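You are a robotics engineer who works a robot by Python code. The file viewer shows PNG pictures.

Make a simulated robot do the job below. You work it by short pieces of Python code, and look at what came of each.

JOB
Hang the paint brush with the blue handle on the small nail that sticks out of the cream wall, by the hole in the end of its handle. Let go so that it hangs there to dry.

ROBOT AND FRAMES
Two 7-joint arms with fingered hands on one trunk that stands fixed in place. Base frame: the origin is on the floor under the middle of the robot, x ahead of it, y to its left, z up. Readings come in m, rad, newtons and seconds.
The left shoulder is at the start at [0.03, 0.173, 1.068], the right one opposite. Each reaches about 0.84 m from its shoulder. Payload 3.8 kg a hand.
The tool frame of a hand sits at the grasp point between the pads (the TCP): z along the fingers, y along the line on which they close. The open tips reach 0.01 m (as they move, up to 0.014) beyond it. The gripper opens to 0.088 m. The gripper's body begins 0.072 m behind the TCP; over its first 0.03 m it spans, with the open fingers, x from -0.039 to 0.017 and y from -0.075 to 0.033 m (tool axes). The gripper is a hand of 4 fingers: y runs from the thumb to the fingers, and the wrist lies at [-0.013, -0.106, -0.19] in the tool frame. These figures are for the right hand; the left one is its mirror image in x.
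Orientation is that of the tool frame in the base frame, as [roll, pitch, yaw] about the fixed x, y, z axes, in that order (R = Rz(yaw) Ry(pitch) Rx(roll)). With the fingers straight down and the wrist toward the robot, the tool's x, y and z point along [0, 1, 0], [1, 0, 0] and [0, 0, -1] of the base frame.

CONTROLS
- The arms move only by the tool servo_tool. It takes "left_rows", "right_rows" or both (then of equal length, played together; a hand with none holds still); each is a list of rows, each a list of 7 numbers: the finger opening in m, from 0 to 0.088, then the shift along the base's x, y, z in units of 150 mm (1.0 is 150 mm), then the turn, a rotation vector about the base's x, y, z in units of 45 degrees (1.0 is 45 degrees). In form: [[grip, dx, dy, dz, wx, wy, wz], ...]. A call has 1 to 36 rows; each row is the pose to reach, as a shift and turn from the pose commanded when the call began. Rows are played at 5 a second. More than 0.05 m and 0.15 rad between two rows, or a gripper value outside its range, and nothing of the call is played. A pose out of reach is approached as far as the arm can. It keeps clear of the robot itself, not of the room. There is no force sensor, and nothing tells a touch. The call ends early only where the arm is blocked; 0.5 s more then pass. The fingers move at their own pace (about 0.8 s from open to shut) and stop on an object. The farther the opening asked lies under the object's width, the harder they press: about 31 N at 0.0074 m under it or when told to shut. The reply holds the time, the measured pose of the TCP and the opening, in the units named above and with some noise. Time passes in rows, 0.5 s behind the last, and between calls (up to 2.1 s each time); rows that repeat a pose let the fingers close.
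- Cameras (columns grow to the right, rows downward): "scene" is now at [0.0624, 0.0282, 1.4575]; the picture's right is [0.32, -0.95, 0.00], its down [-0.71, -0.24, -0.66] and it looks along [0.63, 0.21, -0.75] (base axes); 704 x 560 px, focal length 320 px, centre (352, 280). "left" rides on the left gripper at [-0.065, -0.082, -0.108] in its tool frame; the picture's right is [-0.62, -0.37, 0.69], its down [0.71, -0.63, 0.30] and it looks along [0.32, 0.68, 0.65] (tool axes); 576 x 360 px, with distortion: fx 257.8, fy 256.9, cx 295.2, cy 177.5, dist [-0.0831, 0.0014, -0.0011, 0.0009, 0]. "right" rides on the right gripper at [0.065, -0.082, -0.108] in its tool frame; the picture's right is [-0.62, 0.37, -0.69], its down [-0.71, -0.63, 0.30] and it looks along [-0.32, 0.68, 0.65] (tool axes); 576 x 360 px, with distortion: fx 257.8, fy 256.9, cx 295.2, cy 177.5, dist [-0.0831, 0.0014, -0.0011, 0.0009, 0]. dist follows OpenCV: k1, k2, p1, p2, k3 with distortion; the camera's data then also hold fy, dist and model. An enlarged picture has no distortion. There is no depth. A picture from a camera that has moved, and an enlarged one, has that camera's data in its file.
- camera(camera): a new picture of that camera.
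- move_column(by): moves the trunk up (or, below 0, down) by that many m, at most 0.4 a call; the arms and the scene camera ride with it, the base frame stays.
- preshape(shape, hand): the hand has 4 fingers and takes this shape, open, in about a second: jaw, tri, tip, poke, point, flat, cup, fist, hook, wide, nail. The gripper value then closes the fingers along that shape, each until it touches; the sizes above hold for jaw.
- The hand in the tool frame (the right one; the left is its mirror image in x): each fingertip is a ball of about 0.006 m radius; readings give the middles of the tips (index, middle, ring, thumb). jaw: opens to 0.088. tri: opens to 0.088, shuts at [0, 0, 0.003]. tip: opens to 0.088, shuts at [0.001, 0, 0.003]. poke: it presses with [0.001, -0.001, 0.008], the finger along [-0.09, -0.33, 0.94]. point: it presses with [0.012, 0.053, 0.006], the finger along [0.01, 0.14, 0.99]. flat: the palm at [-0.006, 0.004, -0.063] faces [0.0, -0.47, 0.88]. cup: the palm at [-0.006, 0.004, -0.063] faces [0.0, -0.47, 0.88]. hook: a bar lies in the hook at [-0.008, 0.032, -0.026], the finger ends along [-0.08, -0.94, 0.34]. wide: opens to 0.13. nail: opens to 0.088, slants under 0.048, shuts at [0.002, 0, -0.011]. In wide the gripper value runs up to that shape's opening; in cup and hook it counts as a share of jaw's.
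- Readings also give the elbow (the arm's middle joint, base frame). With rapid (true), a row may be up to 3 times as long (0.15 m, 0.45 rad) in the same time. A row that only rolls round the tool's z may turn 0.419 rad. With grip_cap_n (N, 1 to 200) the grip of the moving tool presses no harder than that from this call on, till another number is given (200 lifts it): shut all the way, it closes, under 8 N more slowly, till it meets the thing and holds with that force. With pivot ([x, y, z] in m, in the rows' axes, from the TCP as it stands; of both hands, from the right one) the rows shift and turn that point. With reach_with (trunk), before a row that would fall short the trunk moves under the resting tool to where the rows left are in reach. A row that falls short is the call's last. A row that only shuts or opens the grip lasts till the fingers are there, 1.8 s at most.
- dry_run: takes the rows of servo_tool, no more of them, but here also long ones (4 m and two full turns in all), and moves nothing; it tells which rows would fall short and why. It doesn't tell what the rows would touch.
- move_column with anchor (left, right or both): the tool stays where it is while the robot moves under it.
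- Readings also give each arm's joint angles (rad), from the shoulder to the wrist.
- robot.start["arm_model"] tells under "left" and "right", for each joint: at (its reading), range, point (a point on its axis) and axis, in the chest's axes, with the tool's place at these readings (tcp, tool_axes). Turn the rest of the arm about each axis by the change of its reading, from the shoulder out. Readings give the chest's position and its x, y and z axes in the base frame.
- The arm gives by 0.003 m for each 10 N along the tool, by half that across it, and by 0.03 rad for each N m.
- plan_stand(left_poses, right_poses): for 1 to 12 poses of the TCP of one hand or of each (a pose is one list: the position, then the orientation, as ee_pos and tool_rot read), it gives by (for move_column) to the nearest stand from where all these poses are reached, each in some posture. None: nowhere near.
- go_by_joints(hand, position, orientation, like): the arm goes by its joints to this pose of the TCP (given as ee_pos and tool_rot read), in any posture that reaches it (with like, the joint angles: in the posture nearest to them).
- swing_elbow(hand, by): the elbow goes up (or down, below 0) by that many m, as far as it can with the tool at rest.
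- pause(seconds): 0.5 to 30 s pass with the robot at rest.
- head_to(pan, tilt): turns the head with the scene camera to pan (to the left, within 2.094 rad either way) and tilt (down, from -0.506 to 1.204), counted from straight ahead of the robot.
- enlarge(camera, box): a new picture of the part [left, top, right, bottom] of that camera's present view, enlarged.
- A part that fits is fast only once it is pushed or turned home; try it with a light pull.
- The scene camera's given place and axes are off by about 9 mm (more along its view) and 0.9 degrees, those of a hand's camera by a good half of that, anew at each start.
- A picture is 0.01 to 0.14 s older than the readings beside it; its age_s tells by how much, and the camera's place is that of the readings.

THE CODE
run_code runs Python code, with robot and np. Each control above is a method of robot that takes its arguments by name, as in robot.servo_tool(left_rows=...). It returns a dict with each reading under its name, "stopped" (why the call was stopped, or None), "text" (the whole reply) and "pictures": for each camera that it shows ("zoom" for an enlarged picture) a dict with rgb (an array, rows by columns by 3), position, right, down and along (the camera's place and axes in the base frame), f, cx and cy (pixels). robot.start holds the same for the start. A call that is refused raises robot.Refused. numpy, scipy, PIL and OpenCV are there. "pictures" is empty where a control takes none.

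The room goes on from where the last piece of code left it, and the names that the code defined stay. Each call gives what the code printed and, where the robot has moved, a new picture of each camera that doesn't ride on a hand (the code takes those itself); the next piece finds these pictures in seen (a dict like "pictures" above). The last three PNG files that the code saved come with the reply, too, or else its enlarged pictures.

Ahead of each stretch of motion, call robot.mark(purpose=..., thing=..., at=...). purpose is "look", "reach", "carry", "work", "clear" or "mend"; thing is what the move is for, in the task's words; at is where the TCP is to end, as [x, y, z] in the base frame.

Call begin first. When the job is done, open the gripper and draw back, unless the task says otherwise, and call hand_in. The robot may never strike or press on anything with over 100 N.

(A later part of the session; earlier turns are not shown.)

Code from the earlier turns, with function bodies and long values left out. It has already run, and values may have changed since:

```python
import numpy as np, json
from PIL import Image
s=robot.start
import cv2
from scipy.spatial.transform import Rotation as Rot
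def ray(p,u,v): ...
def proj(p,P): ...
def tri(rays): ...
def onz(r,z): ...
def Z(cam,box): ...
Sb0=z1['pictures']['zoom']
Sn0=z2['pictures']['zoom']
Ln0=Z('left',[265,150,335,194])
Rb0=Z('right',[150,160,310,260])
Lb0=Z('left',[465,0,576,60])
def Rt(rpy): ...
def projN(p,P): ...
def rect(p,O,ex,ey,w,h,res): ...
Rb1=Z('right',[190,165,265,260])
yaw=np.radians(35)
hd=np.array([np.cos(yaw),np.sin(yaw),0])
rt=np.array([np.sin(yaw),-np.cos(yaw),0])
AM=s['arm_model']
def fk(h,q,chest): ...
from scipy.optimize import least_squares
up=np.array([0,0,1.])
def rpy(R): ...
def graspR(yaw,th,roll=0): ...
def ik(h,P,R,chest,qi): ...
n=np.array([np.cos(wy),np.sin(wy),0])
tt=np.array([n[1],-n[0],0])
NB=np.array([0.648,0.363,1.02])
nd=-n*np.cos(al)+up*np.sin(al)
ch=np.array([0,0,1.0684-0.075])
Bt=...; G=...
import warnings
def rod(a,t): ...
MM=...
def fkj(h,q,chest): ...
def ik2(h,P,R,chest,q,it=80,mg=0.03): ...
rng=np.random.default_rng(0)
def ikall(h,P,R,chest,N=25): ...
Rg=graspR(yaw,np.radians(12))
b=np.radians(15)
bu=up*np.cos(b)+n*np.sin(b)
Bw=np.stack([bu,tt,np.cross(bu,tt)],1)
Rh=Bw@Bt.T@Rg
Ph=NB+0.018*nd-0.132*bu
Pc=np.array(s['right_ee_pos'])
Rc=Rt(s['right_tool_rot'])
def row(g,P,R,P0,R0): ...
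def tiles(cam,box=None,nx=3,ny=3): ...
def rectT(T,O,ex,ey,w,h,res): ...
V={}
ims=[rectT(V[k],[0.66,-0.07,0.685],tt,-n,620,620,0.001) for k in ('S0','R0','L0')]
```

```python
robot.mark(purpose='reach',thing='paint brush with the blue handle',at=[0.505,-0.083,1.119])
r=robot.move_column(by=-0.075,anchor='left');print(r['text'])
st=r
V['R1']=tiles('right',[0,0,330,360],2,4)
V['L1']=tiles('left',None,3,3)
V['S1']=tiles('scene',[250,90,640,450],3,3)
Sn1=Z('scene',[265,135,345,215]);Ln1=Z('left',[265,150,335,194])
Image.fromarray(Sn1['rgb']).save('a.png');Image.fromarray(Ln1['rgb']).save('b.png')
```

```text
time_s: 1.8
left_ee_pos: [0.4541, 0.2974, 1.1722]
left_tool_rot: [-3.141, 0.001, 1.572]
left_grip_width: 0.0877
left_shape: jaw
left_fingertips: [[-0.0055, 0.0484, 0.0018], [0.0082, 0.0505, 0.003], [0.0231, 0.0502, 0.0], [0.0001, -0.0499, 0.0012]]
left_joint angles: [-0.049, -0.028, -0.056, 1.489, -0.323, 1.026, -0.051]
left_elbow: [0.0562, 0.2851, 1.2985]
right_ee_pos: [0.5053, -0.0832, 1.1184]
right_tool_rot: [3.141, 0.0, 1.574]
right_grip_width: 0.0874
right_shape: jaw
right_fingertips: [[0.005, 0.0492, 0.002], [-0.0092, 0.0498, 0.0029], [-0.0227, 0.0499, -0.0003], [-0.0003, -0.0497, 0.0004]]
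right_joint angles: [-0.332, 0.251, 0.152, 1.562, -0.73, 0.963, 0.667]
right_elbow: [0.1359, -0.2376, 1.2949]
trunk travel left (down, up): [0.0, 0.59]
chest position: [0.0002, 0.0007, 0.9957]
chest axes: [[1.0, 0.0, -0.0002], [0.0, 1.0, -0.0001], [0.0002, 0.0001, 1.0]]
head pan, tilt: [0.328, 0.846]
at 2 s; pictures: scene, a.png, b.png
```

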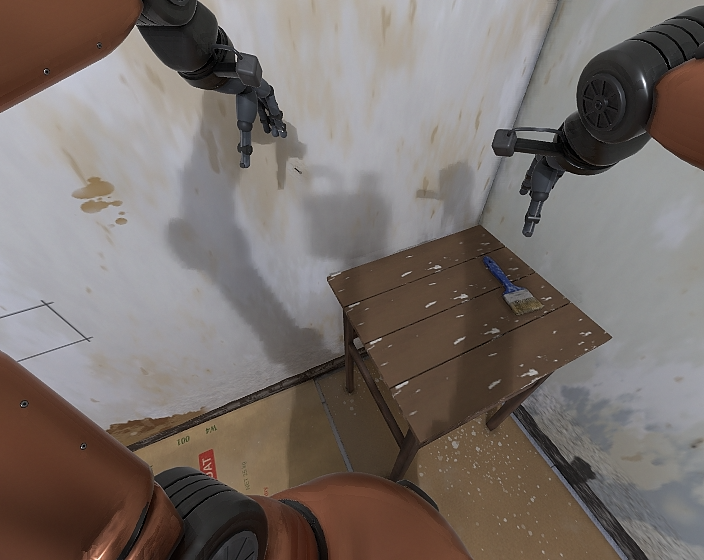

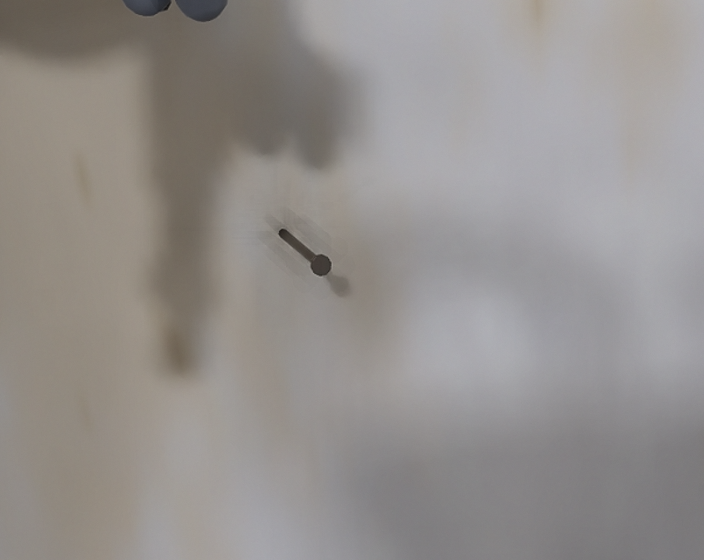

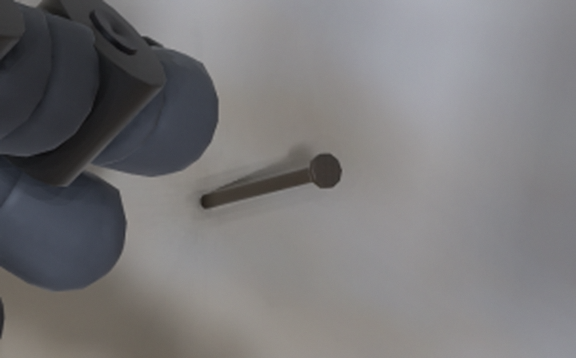

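```python
def Cm(p):
    M=np.stack([p['right'],p['down'],p['along']],1);u,_,vt=np.linalg.svd(M);return u@vt
CAL={c:np.zeros(6) for c in 'SLR'}
POSE={}
def corr(p,c,key=None):
    M=Cm(p);e=CAL[c]+(POSE.get(key,0) if key else 0);M2=M@Rot.from_rotvec(e[3:]).as_matrix();q=dict(p)
    q['position']=p['position']+M@e[:3];q['right'],q['down'],q['along']=M2.T;return q
def pn(p,u,v):  # normalised coords
    return np.array([(u-p['cx'])/p['f'],(v-p['cy'])/p['f']])
res=0.0005;O=np.array([0.66,-0.07,0.685]);Wd=1240
def mosaic(k,zt): return rectT([corr(p,k[0],k) for p in V[k]],[O[0],O[1],zt],tt,-n,Wd,Wd,res)
def prep(im):
    g=im[...,2].astype(np.float32);return np.log(g+8)
ref=mosaic('R1',0.685);g=prep(ref);hp=cv2.GaussianBlur(g,(0,0),1.5)-cv2.GaussianBlur(g,(0,0),20)
nl,lab,stt,cen=cv2.connectedComponentsWithStats((hp>0.3).astype(np.uint8))
FP=[]
for i in range(1,nl):
    x,y=cen[i]
    if stt[i,4]>25 and stt[i,2]<110 and 70<x<1165 and 170<y<1120 and not(830<x<1060 and 370<y<880): FP.append((int(x),int(y)))
FW=[np.array([O[0],O[1],0.685])+(x-Wd/2)*res*tt-(y-Wd/2)*res*n for x,y in FP]
REFG=hp;print(len(FP))
OBS=[] # (view,id,xn,yn,sigma_rad)
def match(k,zt,sr=40,thr=0.8,hw=26):
    im=mosaic(k,zt);g=prep(im);h2=cv2.GaussianBlur(g,(0,0),1.5)-cv2.GaussianBlur(g,(0,0),20);out=[]
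    pc=corr(V[k][0],k[0],k);M=Cm(pc)
    for i,(x,y) in enumerate(FP):
        x0,y0=max(0,x-hw-sr),max(0,y-hw-sr)
        c=cv2.matchTemplate(h2[y0:y+hw+sr,x0:x+hw+sr],REFG[y-hw:y+hw,x-hw:x+hw],cv2.TM_CCOEFF_NORMED)
        _,mx,_,(a,b)=cv2.minMaxLoc(c)
        if mx<thr or a in(0,c.shape[1]-1) or b in(0,c.shape[0]-1):continue
        da=(c[b,a-1]-c[b,a+1])/(2*(c[b,a-1]-2*c[b,a]+c[b,a+1]));db=(c[b-1,a]-c[b+1,a])/(2*(c[b-1,a]-2*c[b,a]+c[b+1,a]))
        xx,yy=x0+a+da+hw,y0+b+db+hw
        if im[int(yy)-hw:int(yy)+hw,int(xx)-hw:int(xx)+hw].sum(2).min()==0:continue
        P=np.array([O[0],O[1],zt])+(xx-Wd/2)*res*tt-(yy-Wd/2)*res*n
        d=M.T@(P-pc['position']);out.append((k,i,d[0]/d[2],d[1]/d[2],0.0003/np.linalg.norm(d)+0.0002))
    return out
for k in V:
    m=match(k,0.685);OBS+=m;print(k,len(m))
VP={k:V[k][0] for k in V}
XOBS=[];XP={}
def addx(k,name,p,u,v,sig=None):
    VP.setdefault(k,p);x,y=pn(p,u,v);XOBS.append((k,name,x,y,sig or max(1.5/p['f'],0.0005)))
addx('S0','nh',Sn0,348,292);addx('S0','nb',Sn0,305,248);addx('L0','nh',Ln0,325,171);addx('L0','nb',Ln0,203,202,0.001)
addx('S1','nh',Sn1,321,265);addx('S1','nb',Sn1,282,233);addx('L1','nh',Ln1,326,171);addx('L1','nb',Ln1,204,202,0.001)
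XP={'nh':np.array([0.617,0.333,1.03]),'nb':np.array([0.648,0.363,1.02])}
ZT=0.685
def BA(verbose=True):
    global ZT
    keys=list(VP);names=list(XP);nf=len(FW)
    x0=np.r_[np.concatenate([CAL[c] for c in 'SLR']),np.concatenate([POSE.get(k,np.zeros(6)) for k in keys]),ZT,np.array(FW)[:,:2].ravel(),np.concatenate([XP[m] for m in names])]
    A=OBS+XOBS;ki=np.array([keys.index(o[0]) for o in A]);pi=np.array([o[1] if isinstance(o[1],int) else nf+names.index(o[1]) for o in A]);xy=np.array([o[2:4] for o in A]);sg=np.array([o[4] for o in A])
    Ms=np.array([Cm(VP[k]) for k in keys]);ps=np.array([VP[k]['position'] for k in keys]);ci=np.array(['SLR'.index(k[0]) for k in keys])
    pr=np.r_[[.005,.005,.008,.01,.01,.01],[.003,.003,.005,.006,.006,.006]*2]
    nk=len(keys)
    def f(x):
        cal=x[:18].reshape(3,6);po=x[18:18+6*nk].reshape(-1,6);zt=x[18+6*nk];P=np.vstack([np.c_[x[19+6*nk:19+6*nk+2*nf].reshape(-1,2),np.full(nf,zt)],x[19+6*nk+2*nf:].reshape(-1,3)])
        e=cal[ci]+po;M2=Ms@Rot.from_rotvec(e[:,3:]).as_matrix();p2=ps+np.einsum('kij,kj->ki',Ms,e[:,:3])
        d=np.einsum('kji,kj->ki',M2[ki],P[pi]-p2[ki])
        r=((d[:,:2]/d[:,2:]-xy)/sg[:,None]).ravel()
        r=np.sign(r)*np.sqrt(2*4*(np.sqrt(1+r*r/4)-1))
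        return np.r_[r,x[:18]/pr,(po/[.0005,.0005,.0005,.001,.001,.001]).ravel(),(P[:nf,:2]-np.array(FW)[:,:2]).ravel()/1.]
    o=least_squares(f,x0,x_scale=1e-3,method='lm');x=o.x
    sd=np.sqrt(np.diag(np.linalg.pinv(o.jac.T@o.jac)))
    for i,c in enumerate('SLR'):CAL[c]=x[6*i:6*i+6].copy()
    for i,k in enumerate(keys):POSE[k]=x[18+6*i:24+6*i].copy()
    ZT=x[18+6*nk]
    for i in range(nf):FW[i]=np.r_[x[19+6*nk+2*i:21+6*nk+2*i],ZT]
    for i,m in enumerate(names):XP[m]=x[19+6*nk+2*nf+3*i:][:3].copy()
    if verbose:
        print('rms',np.sqrt(np.mean(o.fun[:2*len(A)]**2)),'ZT',ZT,'+-',sd[18+6*nk])
        for i,c in enumerate('SLR'):print(c,CAL[c],sd[6*i:6*i+6])
        for i,m in enumerate(names):print(m,XP[m],sd[19+6*nk+2*nf+3*i:][:3])
        print('xres',[(a[0],a[1],np.round(b,1).tolist()) for a,b in zip(XOBS,o.fun[2*len(OBS):2*len(A)].reshape(-1,2)) if abs(b).max()>1.5])
        print('pose',{k:np.round(POSE[k]*1000,1).tolist() for k in keys})
BA()
```

```text
67
R0 59
L0 32
S0 54
R1 64
L1 32
S1 56
rms 0.7435999648016985 ZT 0.7166396218174789 +- 0.004940841265890148
S [ 0.0072 -0.0012 -0.0014  0.0068 -0.0095 -0.0038] [0.0024 0.0023 0.0035 0.0014 0.0028 0.0029]
L [ 0.0018  0.0033 -0.0025  0.0015  0.0068 -0.001 ] [0.0022 0.0022 0.0031 0.0028 0.0021 0.0027]
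R [ 0.0009 -0.0029  0.0009 -0.0027 -0.0019  0.0091] [0.0022 0.0022 0.0031 0.0029 0.002  0.0028]
nh [0.6221 0.3362 1.0293] [0.0039 0.0029 0.0036]
nb [0.6523 0.3657 1.0189] [0.0043 0.0032 0.0037]
xres []
pose {'R0': [-0.2, 0.2, -0.2, -0.7, 0.1, 0.6], 'L0': [0.0, 0.1, -0.0, -0.0, 0.1, -0.1], 'S0': [-0.0, -0.0, -0.1, 0.1, 0.0, -0.1], 'R1': [0.2, -0.3, 0.2, 0.6, -0.1, -0.3], 'L1': [0.0, -0.0, -0.0, 0.1, 0.1, 0.0], 'S1': [0.1, 0.0, 0.0, -0.1, -0.1, 0.0]}
at 2 s; pictures: none, as the robot has not moved
```

```python
Rb2=Z('right',[160,140,260,260]);Sb1=Z('scene',[470,245,560,325])
def cv(k,T=None): return [corr(p,k[0],k) for p in (T or V[k])]
Hh,e=tri([ray(corr(Sb0,'S','S0'),228,160),ray(corr(Rb0,'R','R0'),289,76),ray(corr(Lb0,'L','L0'),86,172)]);print(Hh,e)
Ob=Hh-0.08*hd
ims=[rectT(T,Ob,rt,-hd,340,700,0.0004) for T in (cv('S1',[Sb1]),cv('R0',[Rb1]),cv('R1',[Rb2]),cv('L0',[Lb0]))]
for im in ims:
    im[:,170]=(0,255,0);im[::50,160:180]=(0,255,0)
Image.fromarray(np.hstack(ims)).save('top.png')
```

```text
[ 0.82   -0.1353  0.7274] [0.0004984226550136855, 0.000600824349057795, 0.0003777225182061606]
at 2 s; pictures: top.png
```

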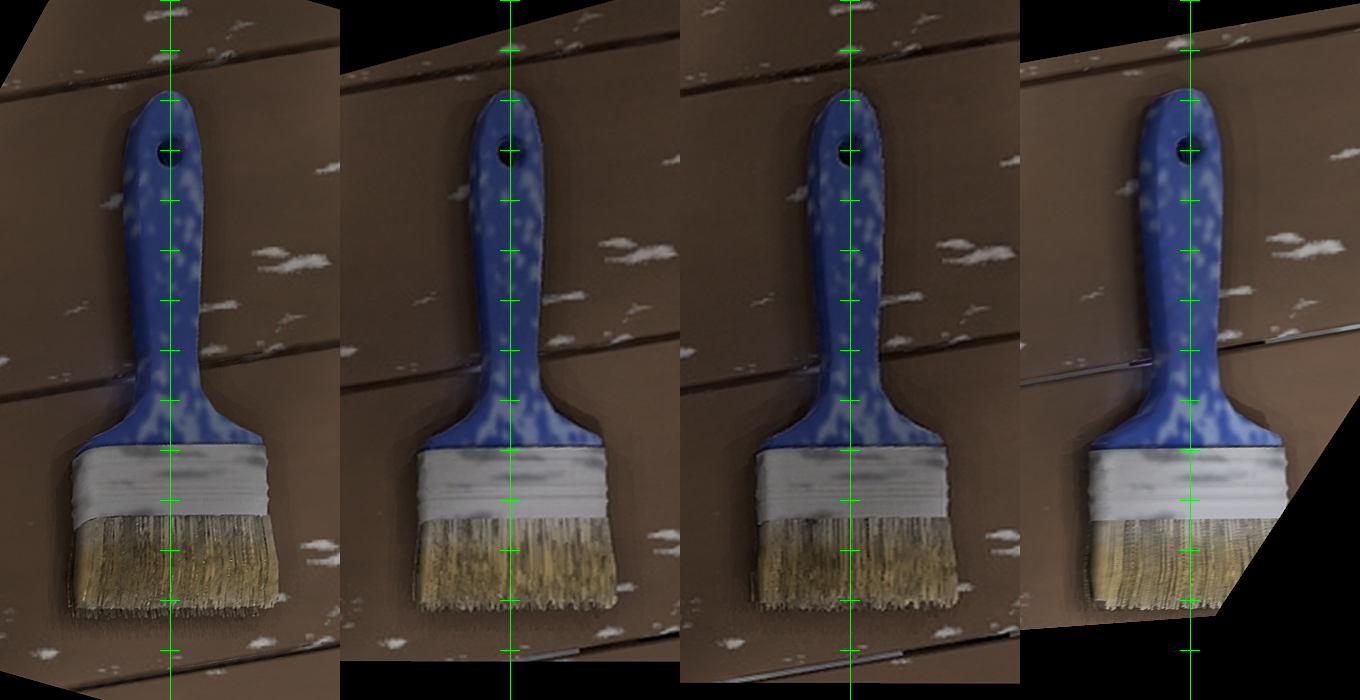

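```python
from scipy.spatial.transform import Slerp
from scipy.interpolate import CubicSpline
cmdP=np.array([0.5054,-0.0830,1.1184]);cmdR=Rt([np.pi,0,1.573])
def path(wps,N,g,prof=None):
    Ps=np.array([cmdP]+[w[0] for w in wps]);Rs=Rot.from_matrix(np.array([cmdR]+[w[1] for w in wps]))
    d=np.linalg.norm(np.diff(Ps,axis=0),axis=1)+0.15*(Rs[1:]*Rs[:-1].inv()).magnitude()+1e-9;u=np.r_[0,np.cumsum(d)]/d.sum()
    cs=CubicSpline(u,Ps,bc_type='natural');rv=CubicSpline(u,(Rs*Rs[0].inv()).as_rotvec(),bc_type='natural')
    t=np.arange(1,N+1)/N;sm=0.25*t+0.75*(0.5-0.5*np.cos(np.pi*t)) if prof is None else prof(t)
    poses=[(cs(a),Rot.from_rotvec(rv(a)).as_matrix()@cmdR) for a in sm]
    gs=g if np.ndim(g) else [g]*N
    return [row(float(gg),P,R,cmdP,cmdR) for gg,(P,R) in zip(gs,poses)],poses
def steps(rows):
    a=np.vstack([np.zeros(7),rows]);return np.linalg.norm(np.diff(a[:,1:4],axis=0),axis=1).max()*.15,np.linalg.norm(np.diff(a[:,4:],axis=0),axis=1).max()*np.pi/4
def play(rows,poses,**kw):
    global cmdP,cmdR,st
    st=robot.servo_tool(right_rows=rows,**kw);cmdP,cmdR=poses[-1]
    print('stopped',st['stopped'],'t',st['time_s']);print('pos',st['right_ee_pos'],'cmd',cmdP,'rot err',Rot.from_matrix(Rt(st['right_tool_rot'])@cmdR.T).as_rotvec(),'grip',st['right_grip_width'])
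    print('q',st['right_joint angles'],'elbow',st['right_elbow'],'chest',st['chest position'],'left',st['left_ee_pos']);print('tips',st['right_fingertips'])
    return st
yaw=np.radians(35.3);hd=np.array([np.cos(yaw),np.sin(yaw),0]);rt=np.array([np.sin(yaw),-np.cos(yaw),0])
Rg=graspR(yaw,np.radians(8),np.radians(-1.5));G=Hh-0.128*hd;G[2]=ZT+0.011
pre=G+up*0.05
rows,poses=path([(G+up*0.17-hd*0.03,Rot.from_rotvec(0.8*Rot.from_matrix(Rg@cmdR.T).as_rotvec()).as_matrix()@cmdR),(pre,Rg)],15,0.088)
print(steps(rows));d=robot.dry_run(right_rows=rows+[row(.088,G,Rg,cmdP,cmdR)]);print(d['text'])
if 'every row is in reach' in d['text']:
    robot.mark(purpose='reach',thing='paint brush with the blue handle',at=pre.tolist())
    play(rows,poses)
    V['R2']=tiles('right',[0,0,400,360],3,4)
    c=robot.camera(camera='right')['pictures']['right'];Image.fromarray(c['rgb']).resize((1152,720)).save('r.png')
```

```text
(np.float64(0.040887892682301044), np.float64(0.09815157067641554))
every row is in reach
right fingertips at the last pose, as now bent (base frame): [[0.749, -0.246, 0.728], [0.738, -0.255, 0.725], [0.726, -0.263, 0.726], [0.687, -0.168, 0.726]]
stopped None t 5.3
pos [0.7157, -0.2093, 0.778] cmd [ 0.7155 -0.2093  0.7776] rot err [-0.0043 -0.0011 -0.0064] grip 0.0874
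q [-0.162, 1.243, -0.323, 0.88, -0.85, 0.738, 1.604] elbow [0.3446, -0.1625, 1.0734] chest [0.0003, 0.0007, 0.9956] left [0.4544, 0.2974, 1.1716]
tips [[0.005, 0.0492, 0.002], [-0.0092, 0.0498, 0.0029], [-0.0227, 0.0499, -0.0003], [-0.0003, -0.0497, 0.0004]]
at 5 s; pictures: scene, r.png
```

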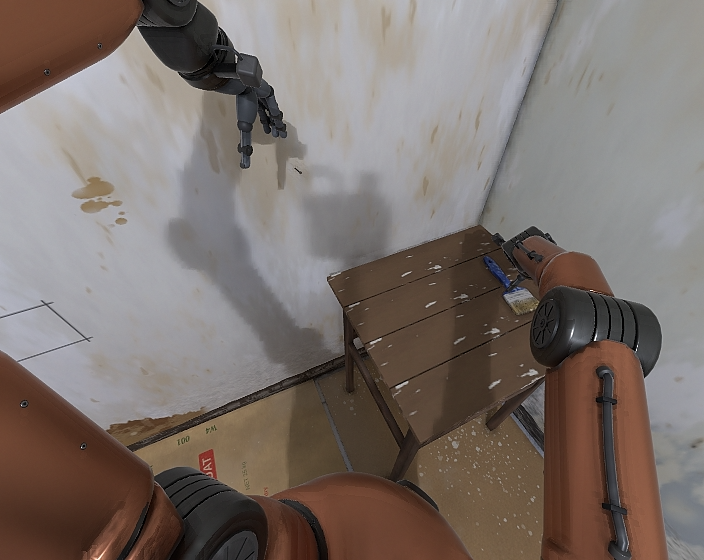

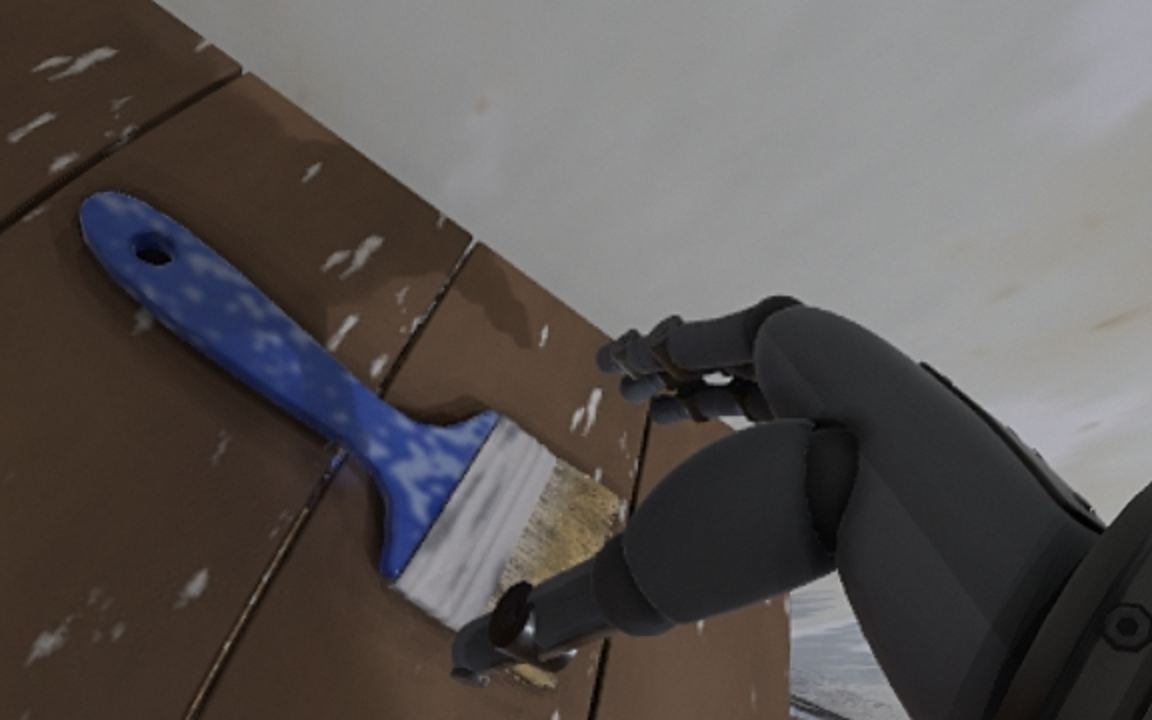

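```python
ref=mosaic('R1',ZT);g=prep(ref);REFG=cv2.GaussianBlur(g,(0,0),1.5)-cv2.GaussianBlur(g,(0,0),20)
bl=(ref[...,2].astype(int)-ref[...,0]>20).astype(np.uint8)
a,b=np.meshgrid((np.arange(Wd)-Wd/2)*res,(np.arange(Wd)-Wd/2)*res);PP=np.array([O[0],O[1],ZT])+a[...,None]*tt-b[...,None]*n
lx=(PP-Hh)@hd;ly=(PP-Hh)@rt
bm=((lx<0.045)&(lx>-0.1)&(ly>-0.025)&(ly<0.032))|((lx<=-0.085)&(lx>-0.2)&(ly>-0.05)&(ly<0.06))
nl,lab,stt,cen=cv2.connectedComponentsWithStats((REFG>0.25).astype(np.uint8))
FP=[]
for i in range(1,nl):
    x,y=cen[i]
    if stt[i,4]>15 and stt[i,2]<110 and 70<x<1120 and 190<y<1100 and not bm[int(y),int(x)]: FP.append((int(x),int(y)))
FW=[PP[y,x].copy() for x,y in FP]
OBS=[];VP['R2']=V['R2'][0]
for k in V:
    m=match(k,ZT,sr=16,hw=20);OBS+=m;print(k,len(m))
BA()
im2=mosaic('R2',ZT)
for x,y in FP: cv2.circle(ref,(x,y),10,(0,255,0),1)
Image.fromarray(np.hstack([ref[150:1100,600:],im2[150:1100,600:]])).save('top.png')
```

```text
R0 75
L0 44
S0 72
R1 82
L1 43
S1 73
R2 19
rms 0.9090440577287751 ZT 0.7172495982322282 +- 0.0026045553329584535
S [ 0.0091 -0.0039  0.0042  0.0077 -0.0134 -0.0075] [0.0016 0.0018 0.0025 0.0012 0.0023 0.0025]
L [ 0.0004  0.0019  0.0012 -0.0024  0.0045 -0.004 ] [0.0019 0.0014 0.0025 0.0023 0.0017 0.0023]
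R [ 0.0006 -0.0063  0.0048  0.0026 -0.0037  0.0074] [0.0016 0.0013 0.0022 0.0024 0.0015 0.0024]
nh [0.6259 0.339  1.0281] [0.0028 0.0016 0.0029]
nb [0.6561 0.3688 1.0176] [0.0033 0.0019 0.0031]
xres []
pose {'R0': [-0.3, 0.1, -0.2, -0.7, -0.1, 0.3], 'L0': [0.0, 0.1, 0.0, -0.1, 0.1, -0.1], 'S0': [0.1, -0.1, 0.0, 0.0, -0.1, -0.1], 'R1': [0.2, -0.3, 0.0, 0.9, -0.3, -0.3], 'L1': [-0.0, -0.0, -0.0, 0.0, 0.1, -0.0], 'S1': [0.0, 0.0, 0.0, 0.1, -0.1, -0.0], 'R2': [0.1, 0.0, 0.2, -0.1, 0.3, 0.2]}
at 5 s; pictures: top.png
```

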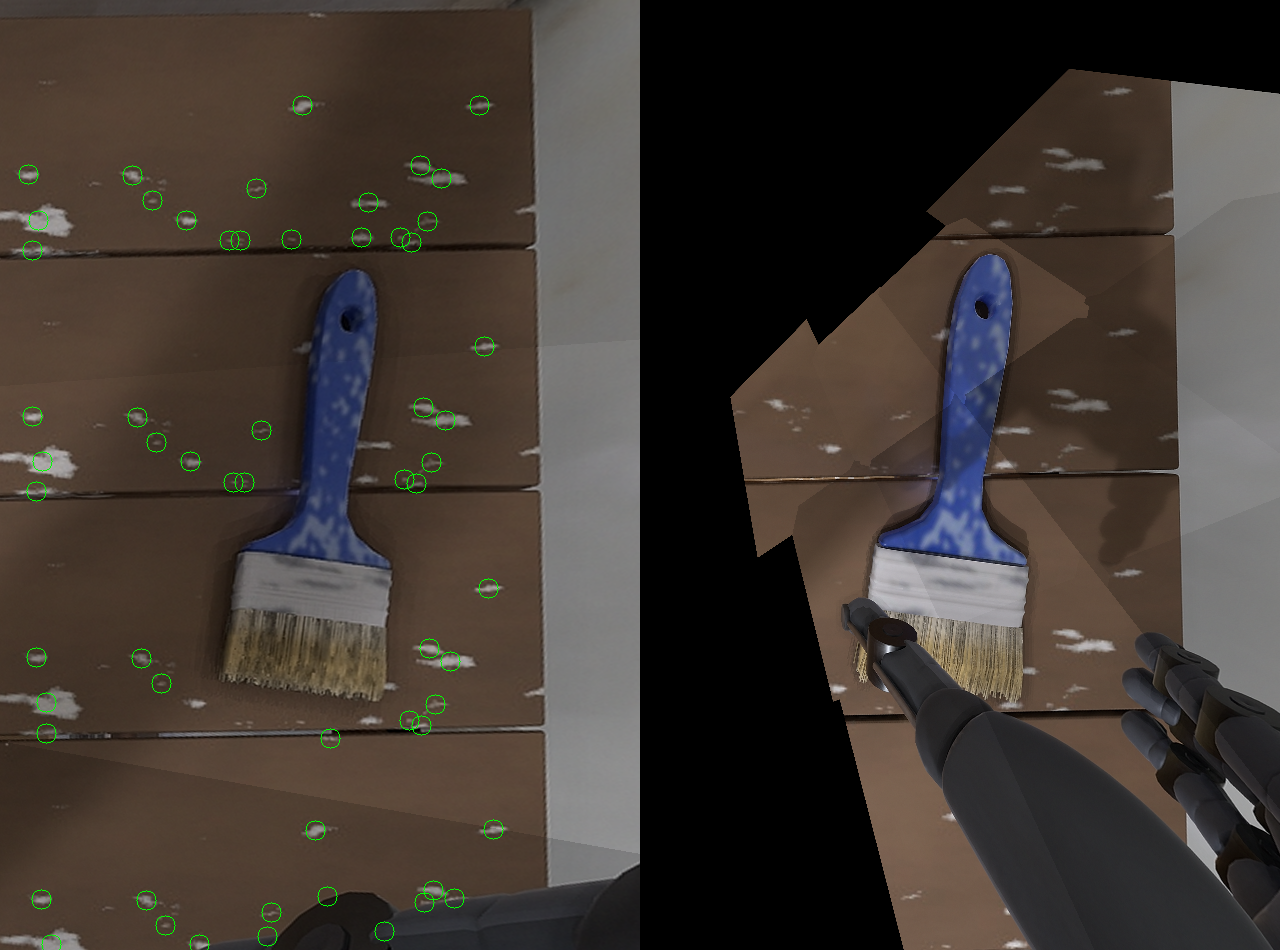

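```python
def tipsW(st,h): 
    R=Rt(st[h+'_tool_rot']);P=np.array(st[h+'_ee_pos']);return [P+R@np.array(t) for t in st[h+'_fingertips']]
def ov(p,pts,rad=0.006,col=(0,255,0),gain=2.0,im=None):
    if im is None: im=np.clip(p['rgb']*gain,0,255).astype(np.uint8).copy()
    for P in pts:
        u,v=proj(p,P);cv2.circle(im,(int(u),int(v)),int(rad*p['f']/((P-p['position'])@p['along'])),col,1)
    return im
Rf=Z('right',[285,150,385,220]);Rth=Z('right',[205,275,305,345]);Lf=Z('left',[215,135,315,205]);Lth=Z('left',[285,255,385,325]);Sf=Z('scene',[225,100,305,175])
a=np.hstack([ov(corr(Rf,'R'),tipsW(st,'right')),ov(corr(Rth,'R'),tipsW(st,'right'))])
b=np.hstack([ov(corr(Lf,'L'),tipsW(st,'left')),ov(corr(Lth,'L'),tipsW(st,'left'))])
print(a.shape,b.shape)
Image.fromarray(np.vstack([a,b])).save('a.png');Image.fromarray(ov(corr(Sf,'S'),tipsW(st,'left'),gain=1.5)).save('b.png')
```

```text
(358, 1152, 3) (358, 1152, 3)
at 5 s; pictures: a.png, b.png
```

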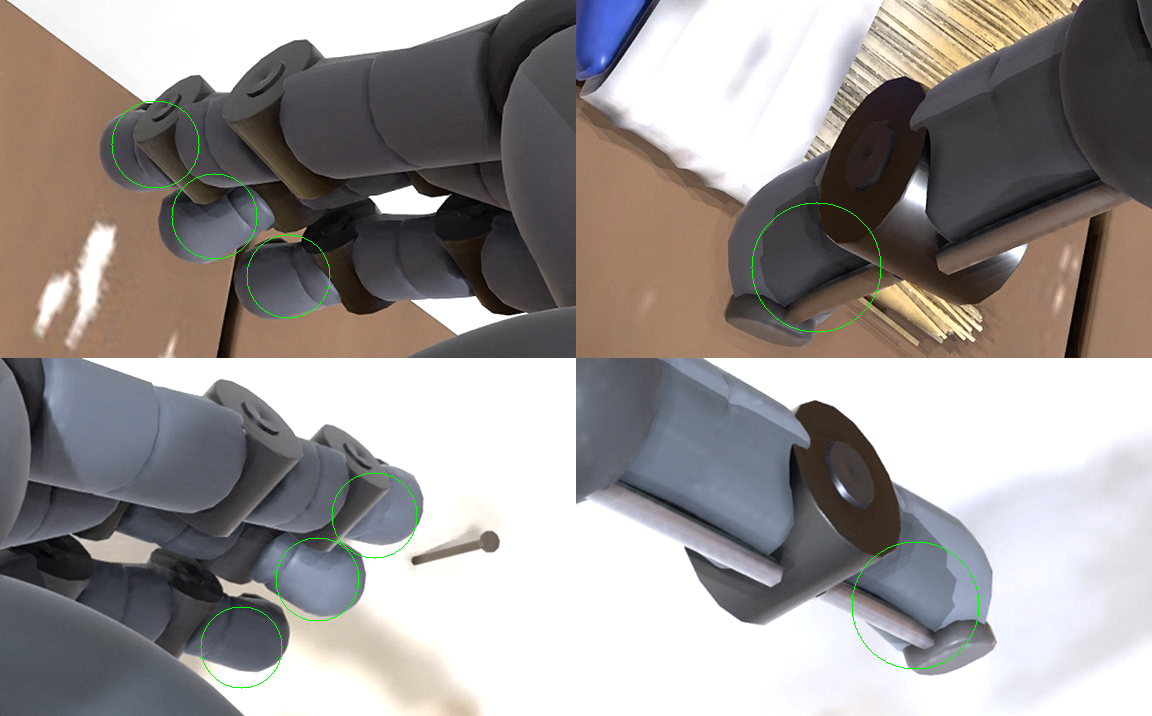

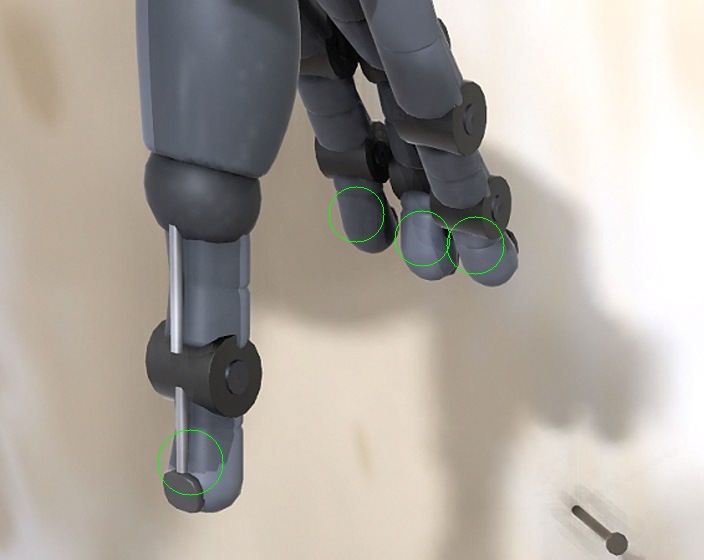

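```python
def grid(im,step=25):
    im=np.clip(im*1.5,0,255).astype(np.uint8).copy();h,w=im.shape[:2]
    im[:,w//2]=(0,255,0);im[(h//2)%step::step,w//2-8:w//2+8]=(0,255,0);im[h//2,:]=(0,255,0)
    for x in range((w//2)%step,w,step): im[h//2-8:h//2+8,x]=(0,255,0)
    return im
views=[cv('R2'),cv('S1',[Sb1]),cv('R1',[Rb2]),cv('L0',[Lb0])]
# height of the top surface by correlation of the paint spots
def ncc(a,b):
    a=a.astype(float);b=b.astype(float);a=a-a.mean();b=b-b.mean();return (a*b).sum()/np.sqrt((a*a).sum()*(b*b).sum())
for nm,dx,w,h in(('hole',0,36,44),('handle',-0.035,36,80),('shoulder',-0.108,70,30),('ferr',-0.128,120,40)):
    o=[]
    for T in views[1:]:
        zs=np.arange(0.720,0.742,0.0005);sc=[]
        for z in zs:
            c=Hh+dx*hd;c[2]=z
            sc.append(ncc(rectT(views[0],c,rt,-hd,w,h,0.0004)[...,0],rectT(T,c,rt,-hd,w,h,0.0004)[...,0]))
        o.append((round(zs[np.argmax(sc)],4),round(max(sc),2)))
    print(nm,o)
c=Hh-0.08*hd;c[2]=0.729
Image.fromarray(np.hstack([grid(rectT(T,c,rt,-hd,400,900,0.0003),33) for T in views])).save('top.png')
```

```text
hole [(np.float64(0.7275), np.float64(0.91)), (np.float64(0.73), np.float64(0.91)), (np.float64(0.728), np.float64(0.89))]
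handle [(np.float64(0.7285), np.float64(0.69)), (np.float64(0.7285), np.float64(0.67)), (np.float64(0.729), np.float64(0.67))]
shoulder [(np.float64(0.7305), np.float64(0.93)), (np.float64(0.73), np.float64(0.93)), (np.float64(0.7305), np.float64(0.94))]
ferr [(np.float64(0.731), np.float64(0.75)), (np.float64(0.731), np.float64(0.82)), (np.float64(0.731), np.float64(0.52))]
at 5 s; pictures: top.png
```

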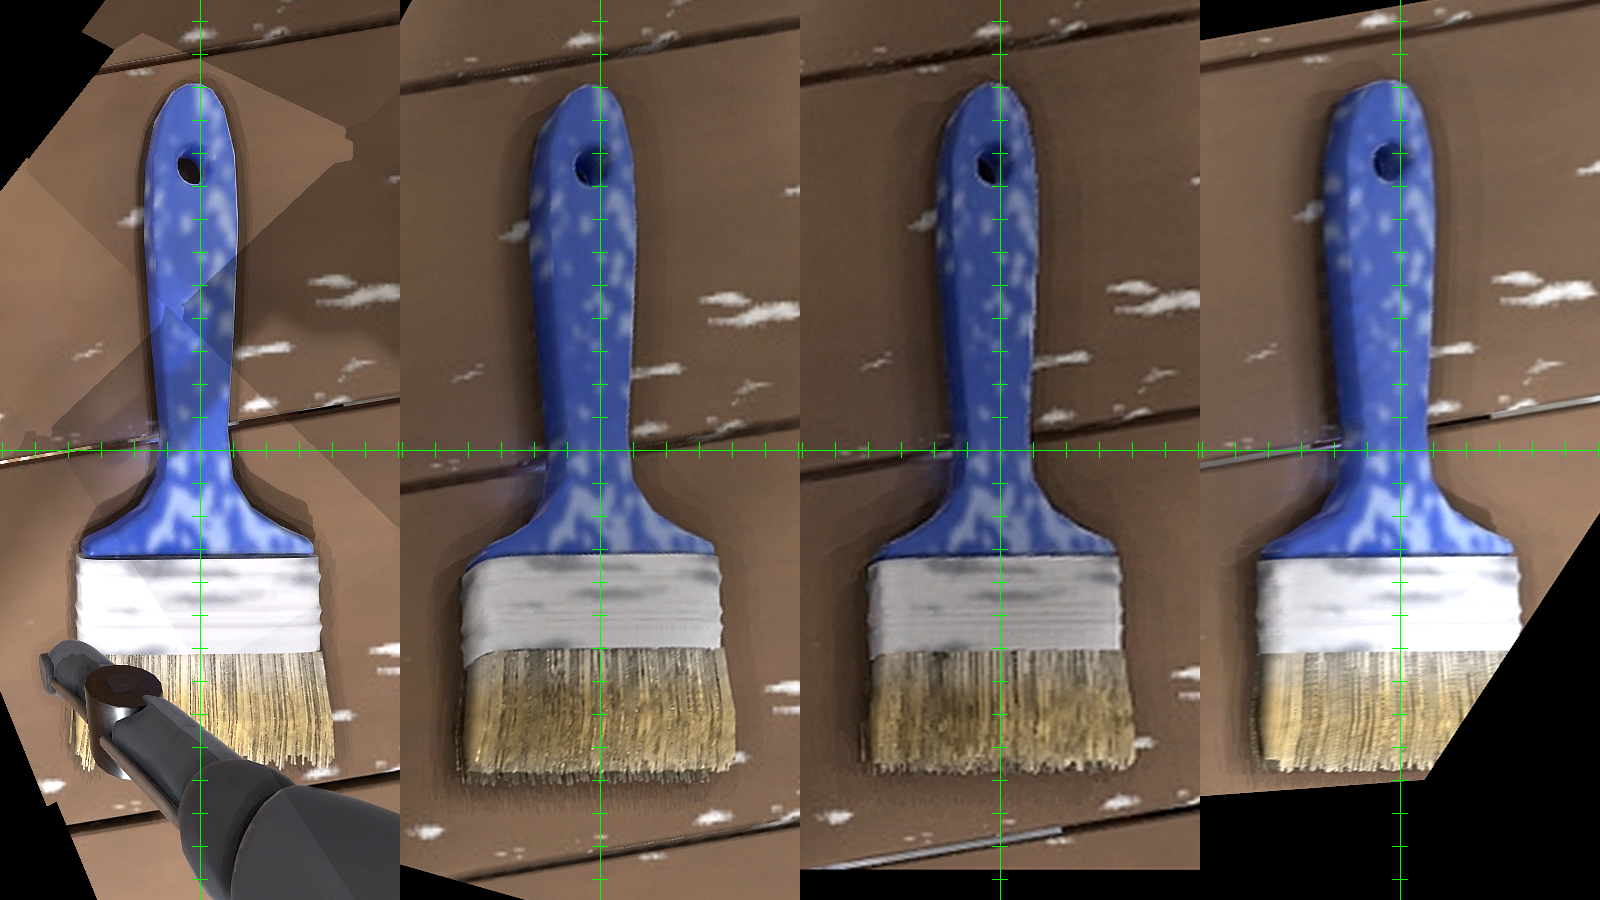

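```python
G=Hh-0.120*hd+0.001*rt;G[2]=0.728
yaw2=np.radians(36.2);Rg=graspR(yaw2,np.radians(8),np.radians(-1.2))
rows,poses=path([(G,Rg)],5,0.088,prof=lambda t:1-(1-t)**1.8)
rows+= [rows[-1],[0.0]+rows[-1][1:],[0.0]+rows[-1][1:]]
print(steps(rows),G)
robot.mark(purpose='reach',thing='paint brush with the blue handle',at=G.tolist())
play(rows,poses)
V['R3']=tiles('right',[0,0,400,360],3,4);st3=st
c=robot.camera(camera='right')['pictures']['right'];Image.fromarray(np.clip(c['rgb']*1.5,0,255).astype(np.uint8)).resize((1152,720)).save('r.png')
Sg=Z('scene',[470,245,560,325]);Image.fromarray(np.clip(Sg['rgb']*1.4,0,255).astype(np.uint8)).save('a.png')
```

```text
(np.float64(0.016635489776064306), np.float64(0.005477109820644123)) [ 0.7227 -0.2055  0.728 ]
stopped None t 7.4
pos [0.7201, -0.2044, 0.7325] cmd [ 0.7227 -0.2055  0.728 ] rot err [-0.0045 -0.0013 -0.0024] grip 0.0699
q [-0.093, 1.391, -0.304, 0.719, -0.831, 0.717, 1.564] elbow [0.3547, -0.1648, 1.0251] chest [-0.0048, 0.0091, 0.9964] left [0.4521, 0.3016, 1.1739]
tips [[0.0049, 0.0402, 0.0035], [-0.0088, 0.0408, 0.0035], [-0.0234, 0.039, -0.0008], [-0.0001, -0.0454, 0.0034]]
at 7 s; pictures: scene, r.png, a.png
```

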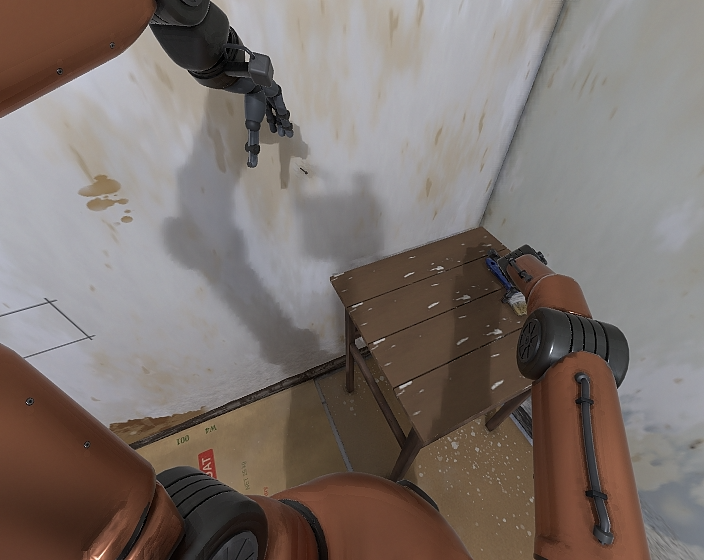

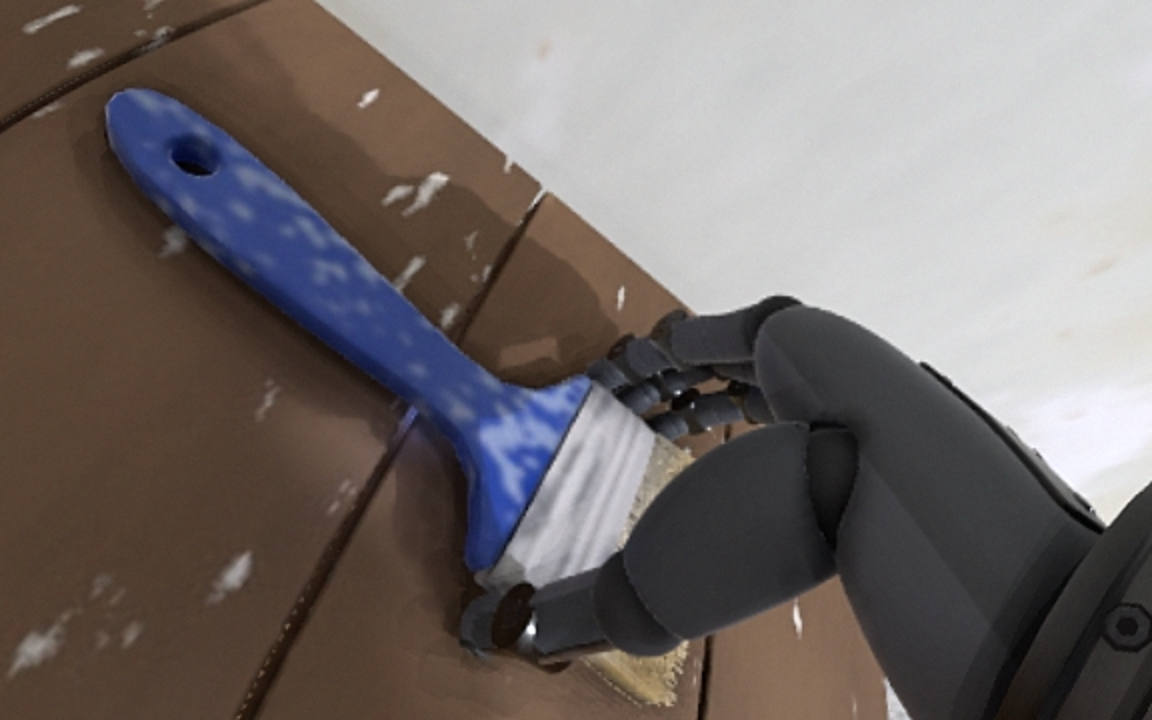

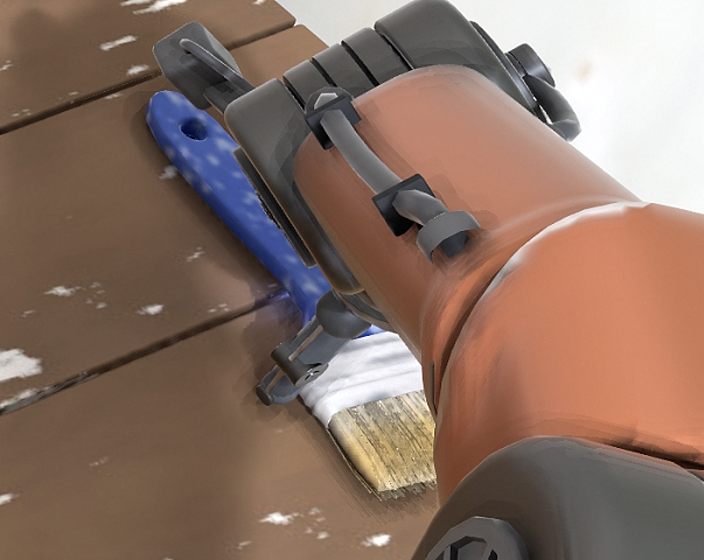

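```python
print(st['chest axes'])
P1=G+up*0.07-hd*0.01
rows,poses=path([(G+up*0.03-hd*0.002,Rg),(P1,Rg)],6,0.0)
robot.mark(purpose='carry',thing='paint brush with the blue handle',at=P1.tolist())
play(rows,poses)
V['R4']=tiles('right',[0,0,400,360],3,4);st4=st
c=robot.camera(camera='right')['pictures']['right'];Image.fromarray(np.clip(c['rgb']*1.5,0,255).astype(np.uint8)).resize((1152,720)).save('r.png')
Sg4=Z('scene',[470,215,570,315]);Image.fromarray(np.clip(Sg4['rgb']*1.4,0,255).astype(np.uint8)).save('a.png')
c=robot.camera(camera='left')['pictures']['left'];Image.fromarray(np.clip(c['rgb']*1.5,0,255).astype(np.uint8)).resize((1152,720)).save('l.png')
```

```text
[[1.0, 0.0001, 0.0056], [0.0, 0.9999, -0.0101], [-0.0056, 0.0101, 0.9999]]
stopped None t 9.1
pos [0.7164, -0.2118, 0.7981] cmd [ 0.7145 -0.2112  0.798 ] rot err [-0.0005  0.0016 -0.0027] grip 0.0691
q [-0.145, 1.197, -0.262, 0.88, -0.876, 0.771, 1.56] elbow [0.3405, -0.17, 1.0906] chest [0.0007, 0.0002, 0.9928] left [0.4553, 0.2977, 1.172]
tips [[0.0042, 0.0385, 0.004], [-0.0098, 0.04, 0.0022], [-0.0234, 0.039, -0.0008], [0.001, -0.0409, 0.0027]]
at 9 s; pictures: scene, r.png, a.png, l.png
```

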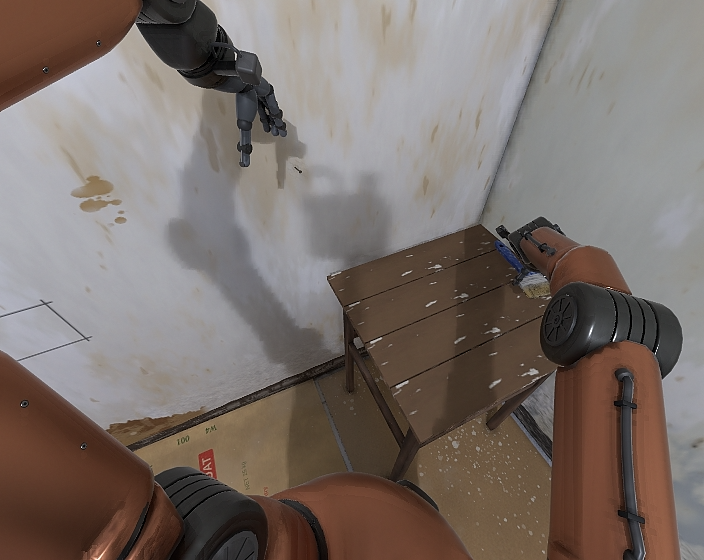

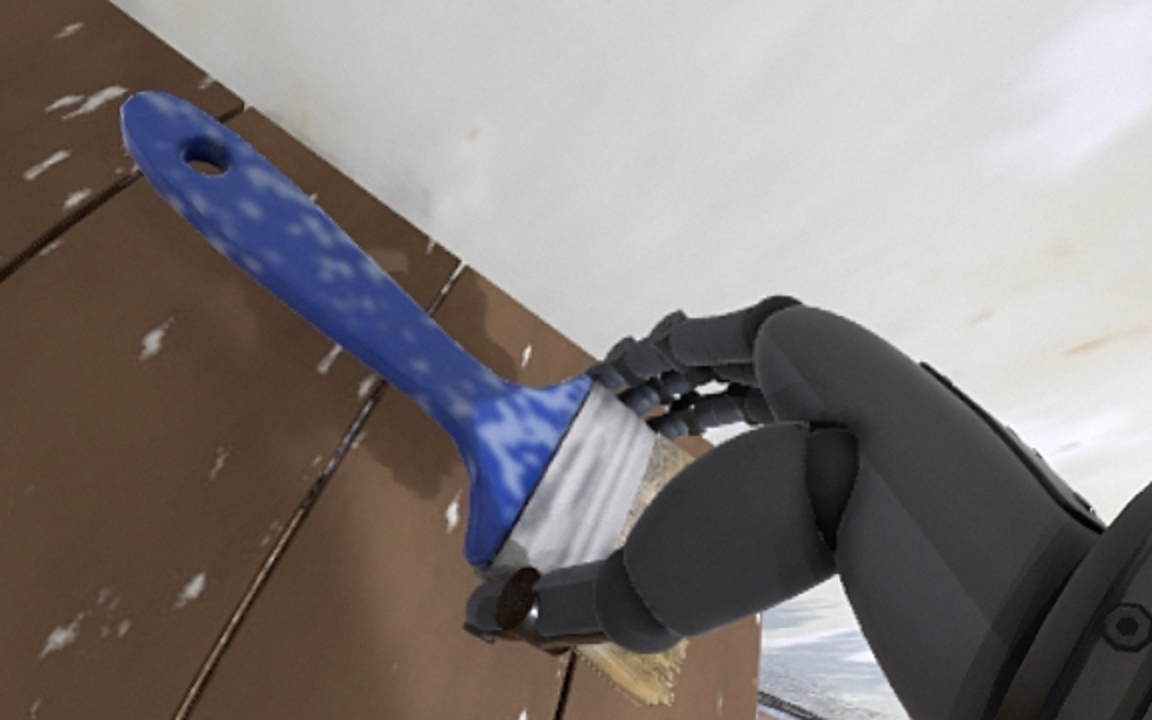

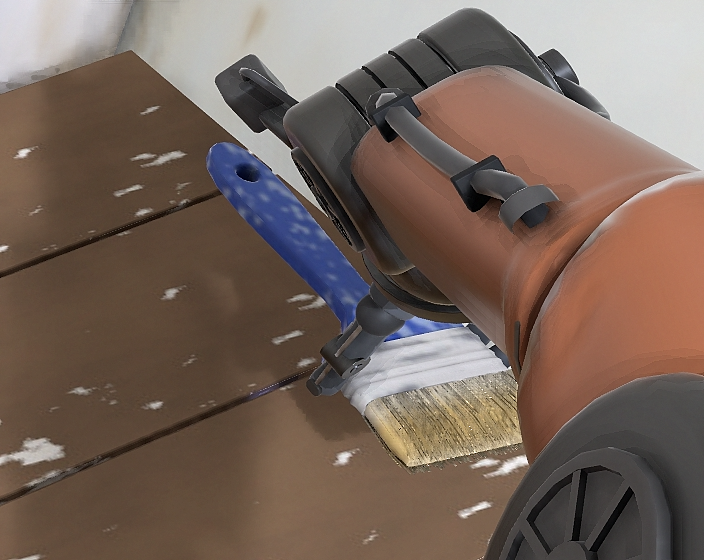

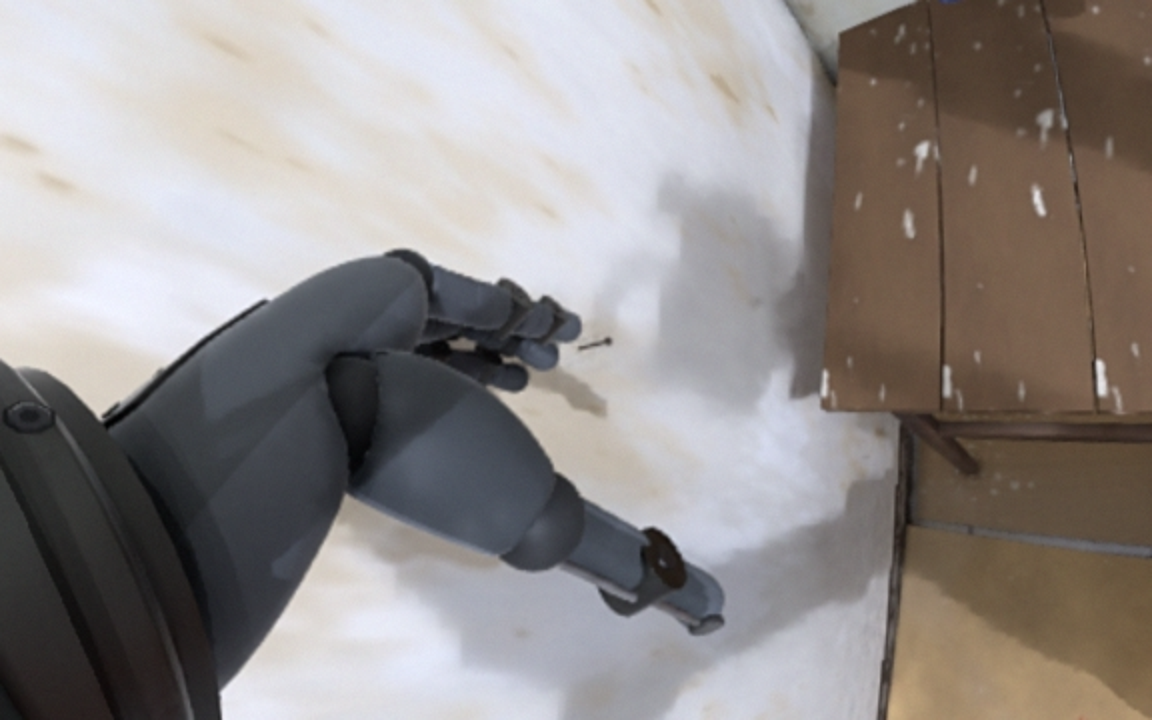

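```python
def pose(st,h='right'): return np.array(st[h+'_ee_pos']),Rt(st[h+'_tool_rot'])
P4,R4=pose(st4)
Rh4=Z('right',[50,35,160,115]);Image.fromarray(np.clip(Rh4['rgb']*1.8,0,255).astype(np.uint8)).save('a.png')
c4=robot.camera(camera='right')['pictures']['right']
Hw,e=tri([ray(corr(Sg4,'S'),248,172),ray(corr(c4,'R'),207/2,156/2)]);print(Hw,e,R4.T@(Hw-P4))
# the same from the brush as it lay
P3,R3=pose(st3);Hl=Hh+0.005*hd-0.002*rt;Hl[2]=0.728;print('as it lay',R3.T@(Hl-P3))
NBp,NHp=XP['nb'],XP['nh'];v=NHp-NBp;print('nail',np.linalg.norm(v),np.degrees(np.arcsin(v[2]/np.linalg.norm(v))),np.degrees(np.arctan2(-v[1],-v[0])))
hd2=np.array([np.cos(yaw2),np.sin(yaw2),0]);Bt=np.stack([hd2,np.cross(-up,hd2),-up],1);RB=R3.T@Bt;HT=R4.T@(Hw-P4)
print(RB)
def hangpose(Hpos,be,wyaw=np.radians(44.5)):
    n=np.array([np.cos(wyaw),np.sin(wyaw),0]);t=np.array([n[1],-n[0],0]);b=np.radians(be);bu=up*np.cos(b)+n*np.sin(b)
    R=np.stack([bu,t,np.cross(bu,t)],1)@RB.T;return Hpos-R@HT,R
nd=v/np.linalg.norm(v)
Pp,Rp_=hangpose(NHp+0.055*nd,12);Pe,Re=hangpose(NBp+0.022*nd,8)
chest=np.array(st['chest position']);qn=np.array(st['right_joint angles'])
print(Pp,Pe)
for q,e in ikall('right',Pp,Rp_,chest,20)[:10]: print(q,round(e,4),fkj('right',q,chest)[2][3])
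d=robot.dry_run(right_rows=[row(0,Pp,Rp_,cmdP,cmdR),row(0,Pe,Re,cmdP,cmdR)]);print(d)
```

```text
[ 0.8253 -0.1406  0.7906] [0.00021001352193020977, 0.0002100135219301025] [0.1276 0.0064 0.0254]
as it lay [0.1246 0.0009 0.0219]
nail 0.04371934160300861 13.84434822650875 44.59765033117782
[[ 0.9905 -0.0012 -0.1376]
 [-0.0023  0.9997 -0.0253]
 [ 0.1375  0.0254  0.9902]]
[0.5586 0.2823 0.9157] [0.618  0.3408 0.8953]
[-0.2115  1.6855  1.0349  1.4093  0.045  -1.5362  0.15  ] 0.0 [ 0.3352 -0.0637  0.9748]
[-0.4607  1.4252  0.5712  1.4094  0.4503 -1.4401  0.5267] 0.0 [ 0.3115 -0.0281  1.0645]
[-0.1004  1.9764  1.3997  1.41    2.8314  1.4918  2.9604] 0.0 [ 0.3194 -0.0675  0.8906]
[-1.5434  1.8515 -1.2492  1.4097  1.6819 -0.2659  1.2988] 0.0 [0.0726 0.1481 1.0039]
[-1.5849  2.0295 -1.4637  1.4093  2.4217 -0.0859  0.7709] 0.0001 [0.0618 0.1472 0.9546]
[ 1.9032 -1.4361  2.5356  1.4127 -1.9645  0.8112 -1.9904] 0.0007 [0.1551 0.1026 1.1091]
[ 1.9031 -1.4361  2.5356  1.4129  1.1769 -0.8111  1.1515] 0.0008 [0.155  0.1026 1.1091]
[ 1.9031 -1.4361  2.5356  1.4129  1.1769 -0.8111  1.1515] 0.0008 [0.155  0.1026 1.1091]
[ 1.9031 -1.4361  2.5356  1.4129  1.1769 -0.8111  1.1515] 0.0008 [0.155  0.1026 1.1091]
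[-1.5912  2.0295 -1.4975  1.4271  0.2239  0.0463  2.972 ] 0.0108 [0.0601 0.1475 0.9558]
{'stopped': None, 'text': 'every row is in reach\nright fingertips at the last pose, as now bent (base frame): [[0.648, 0.315, 0.901], [0.648, 0.314, 0.886], [0.646, 0.312, 0.873], [0.593, 0.373, 0.897]]', 'every row is in reach': '', 'right fingertips at the last pose, as now bent (base frame)': [[0.648, 0.315, 0.901], [0.648, 0.314, 0.886], [0.646, 0.312, 0.873], [0.593, 0.373, 0.897]], 'pictures': {}}
at 9 s; pictures: scene, a.png
```

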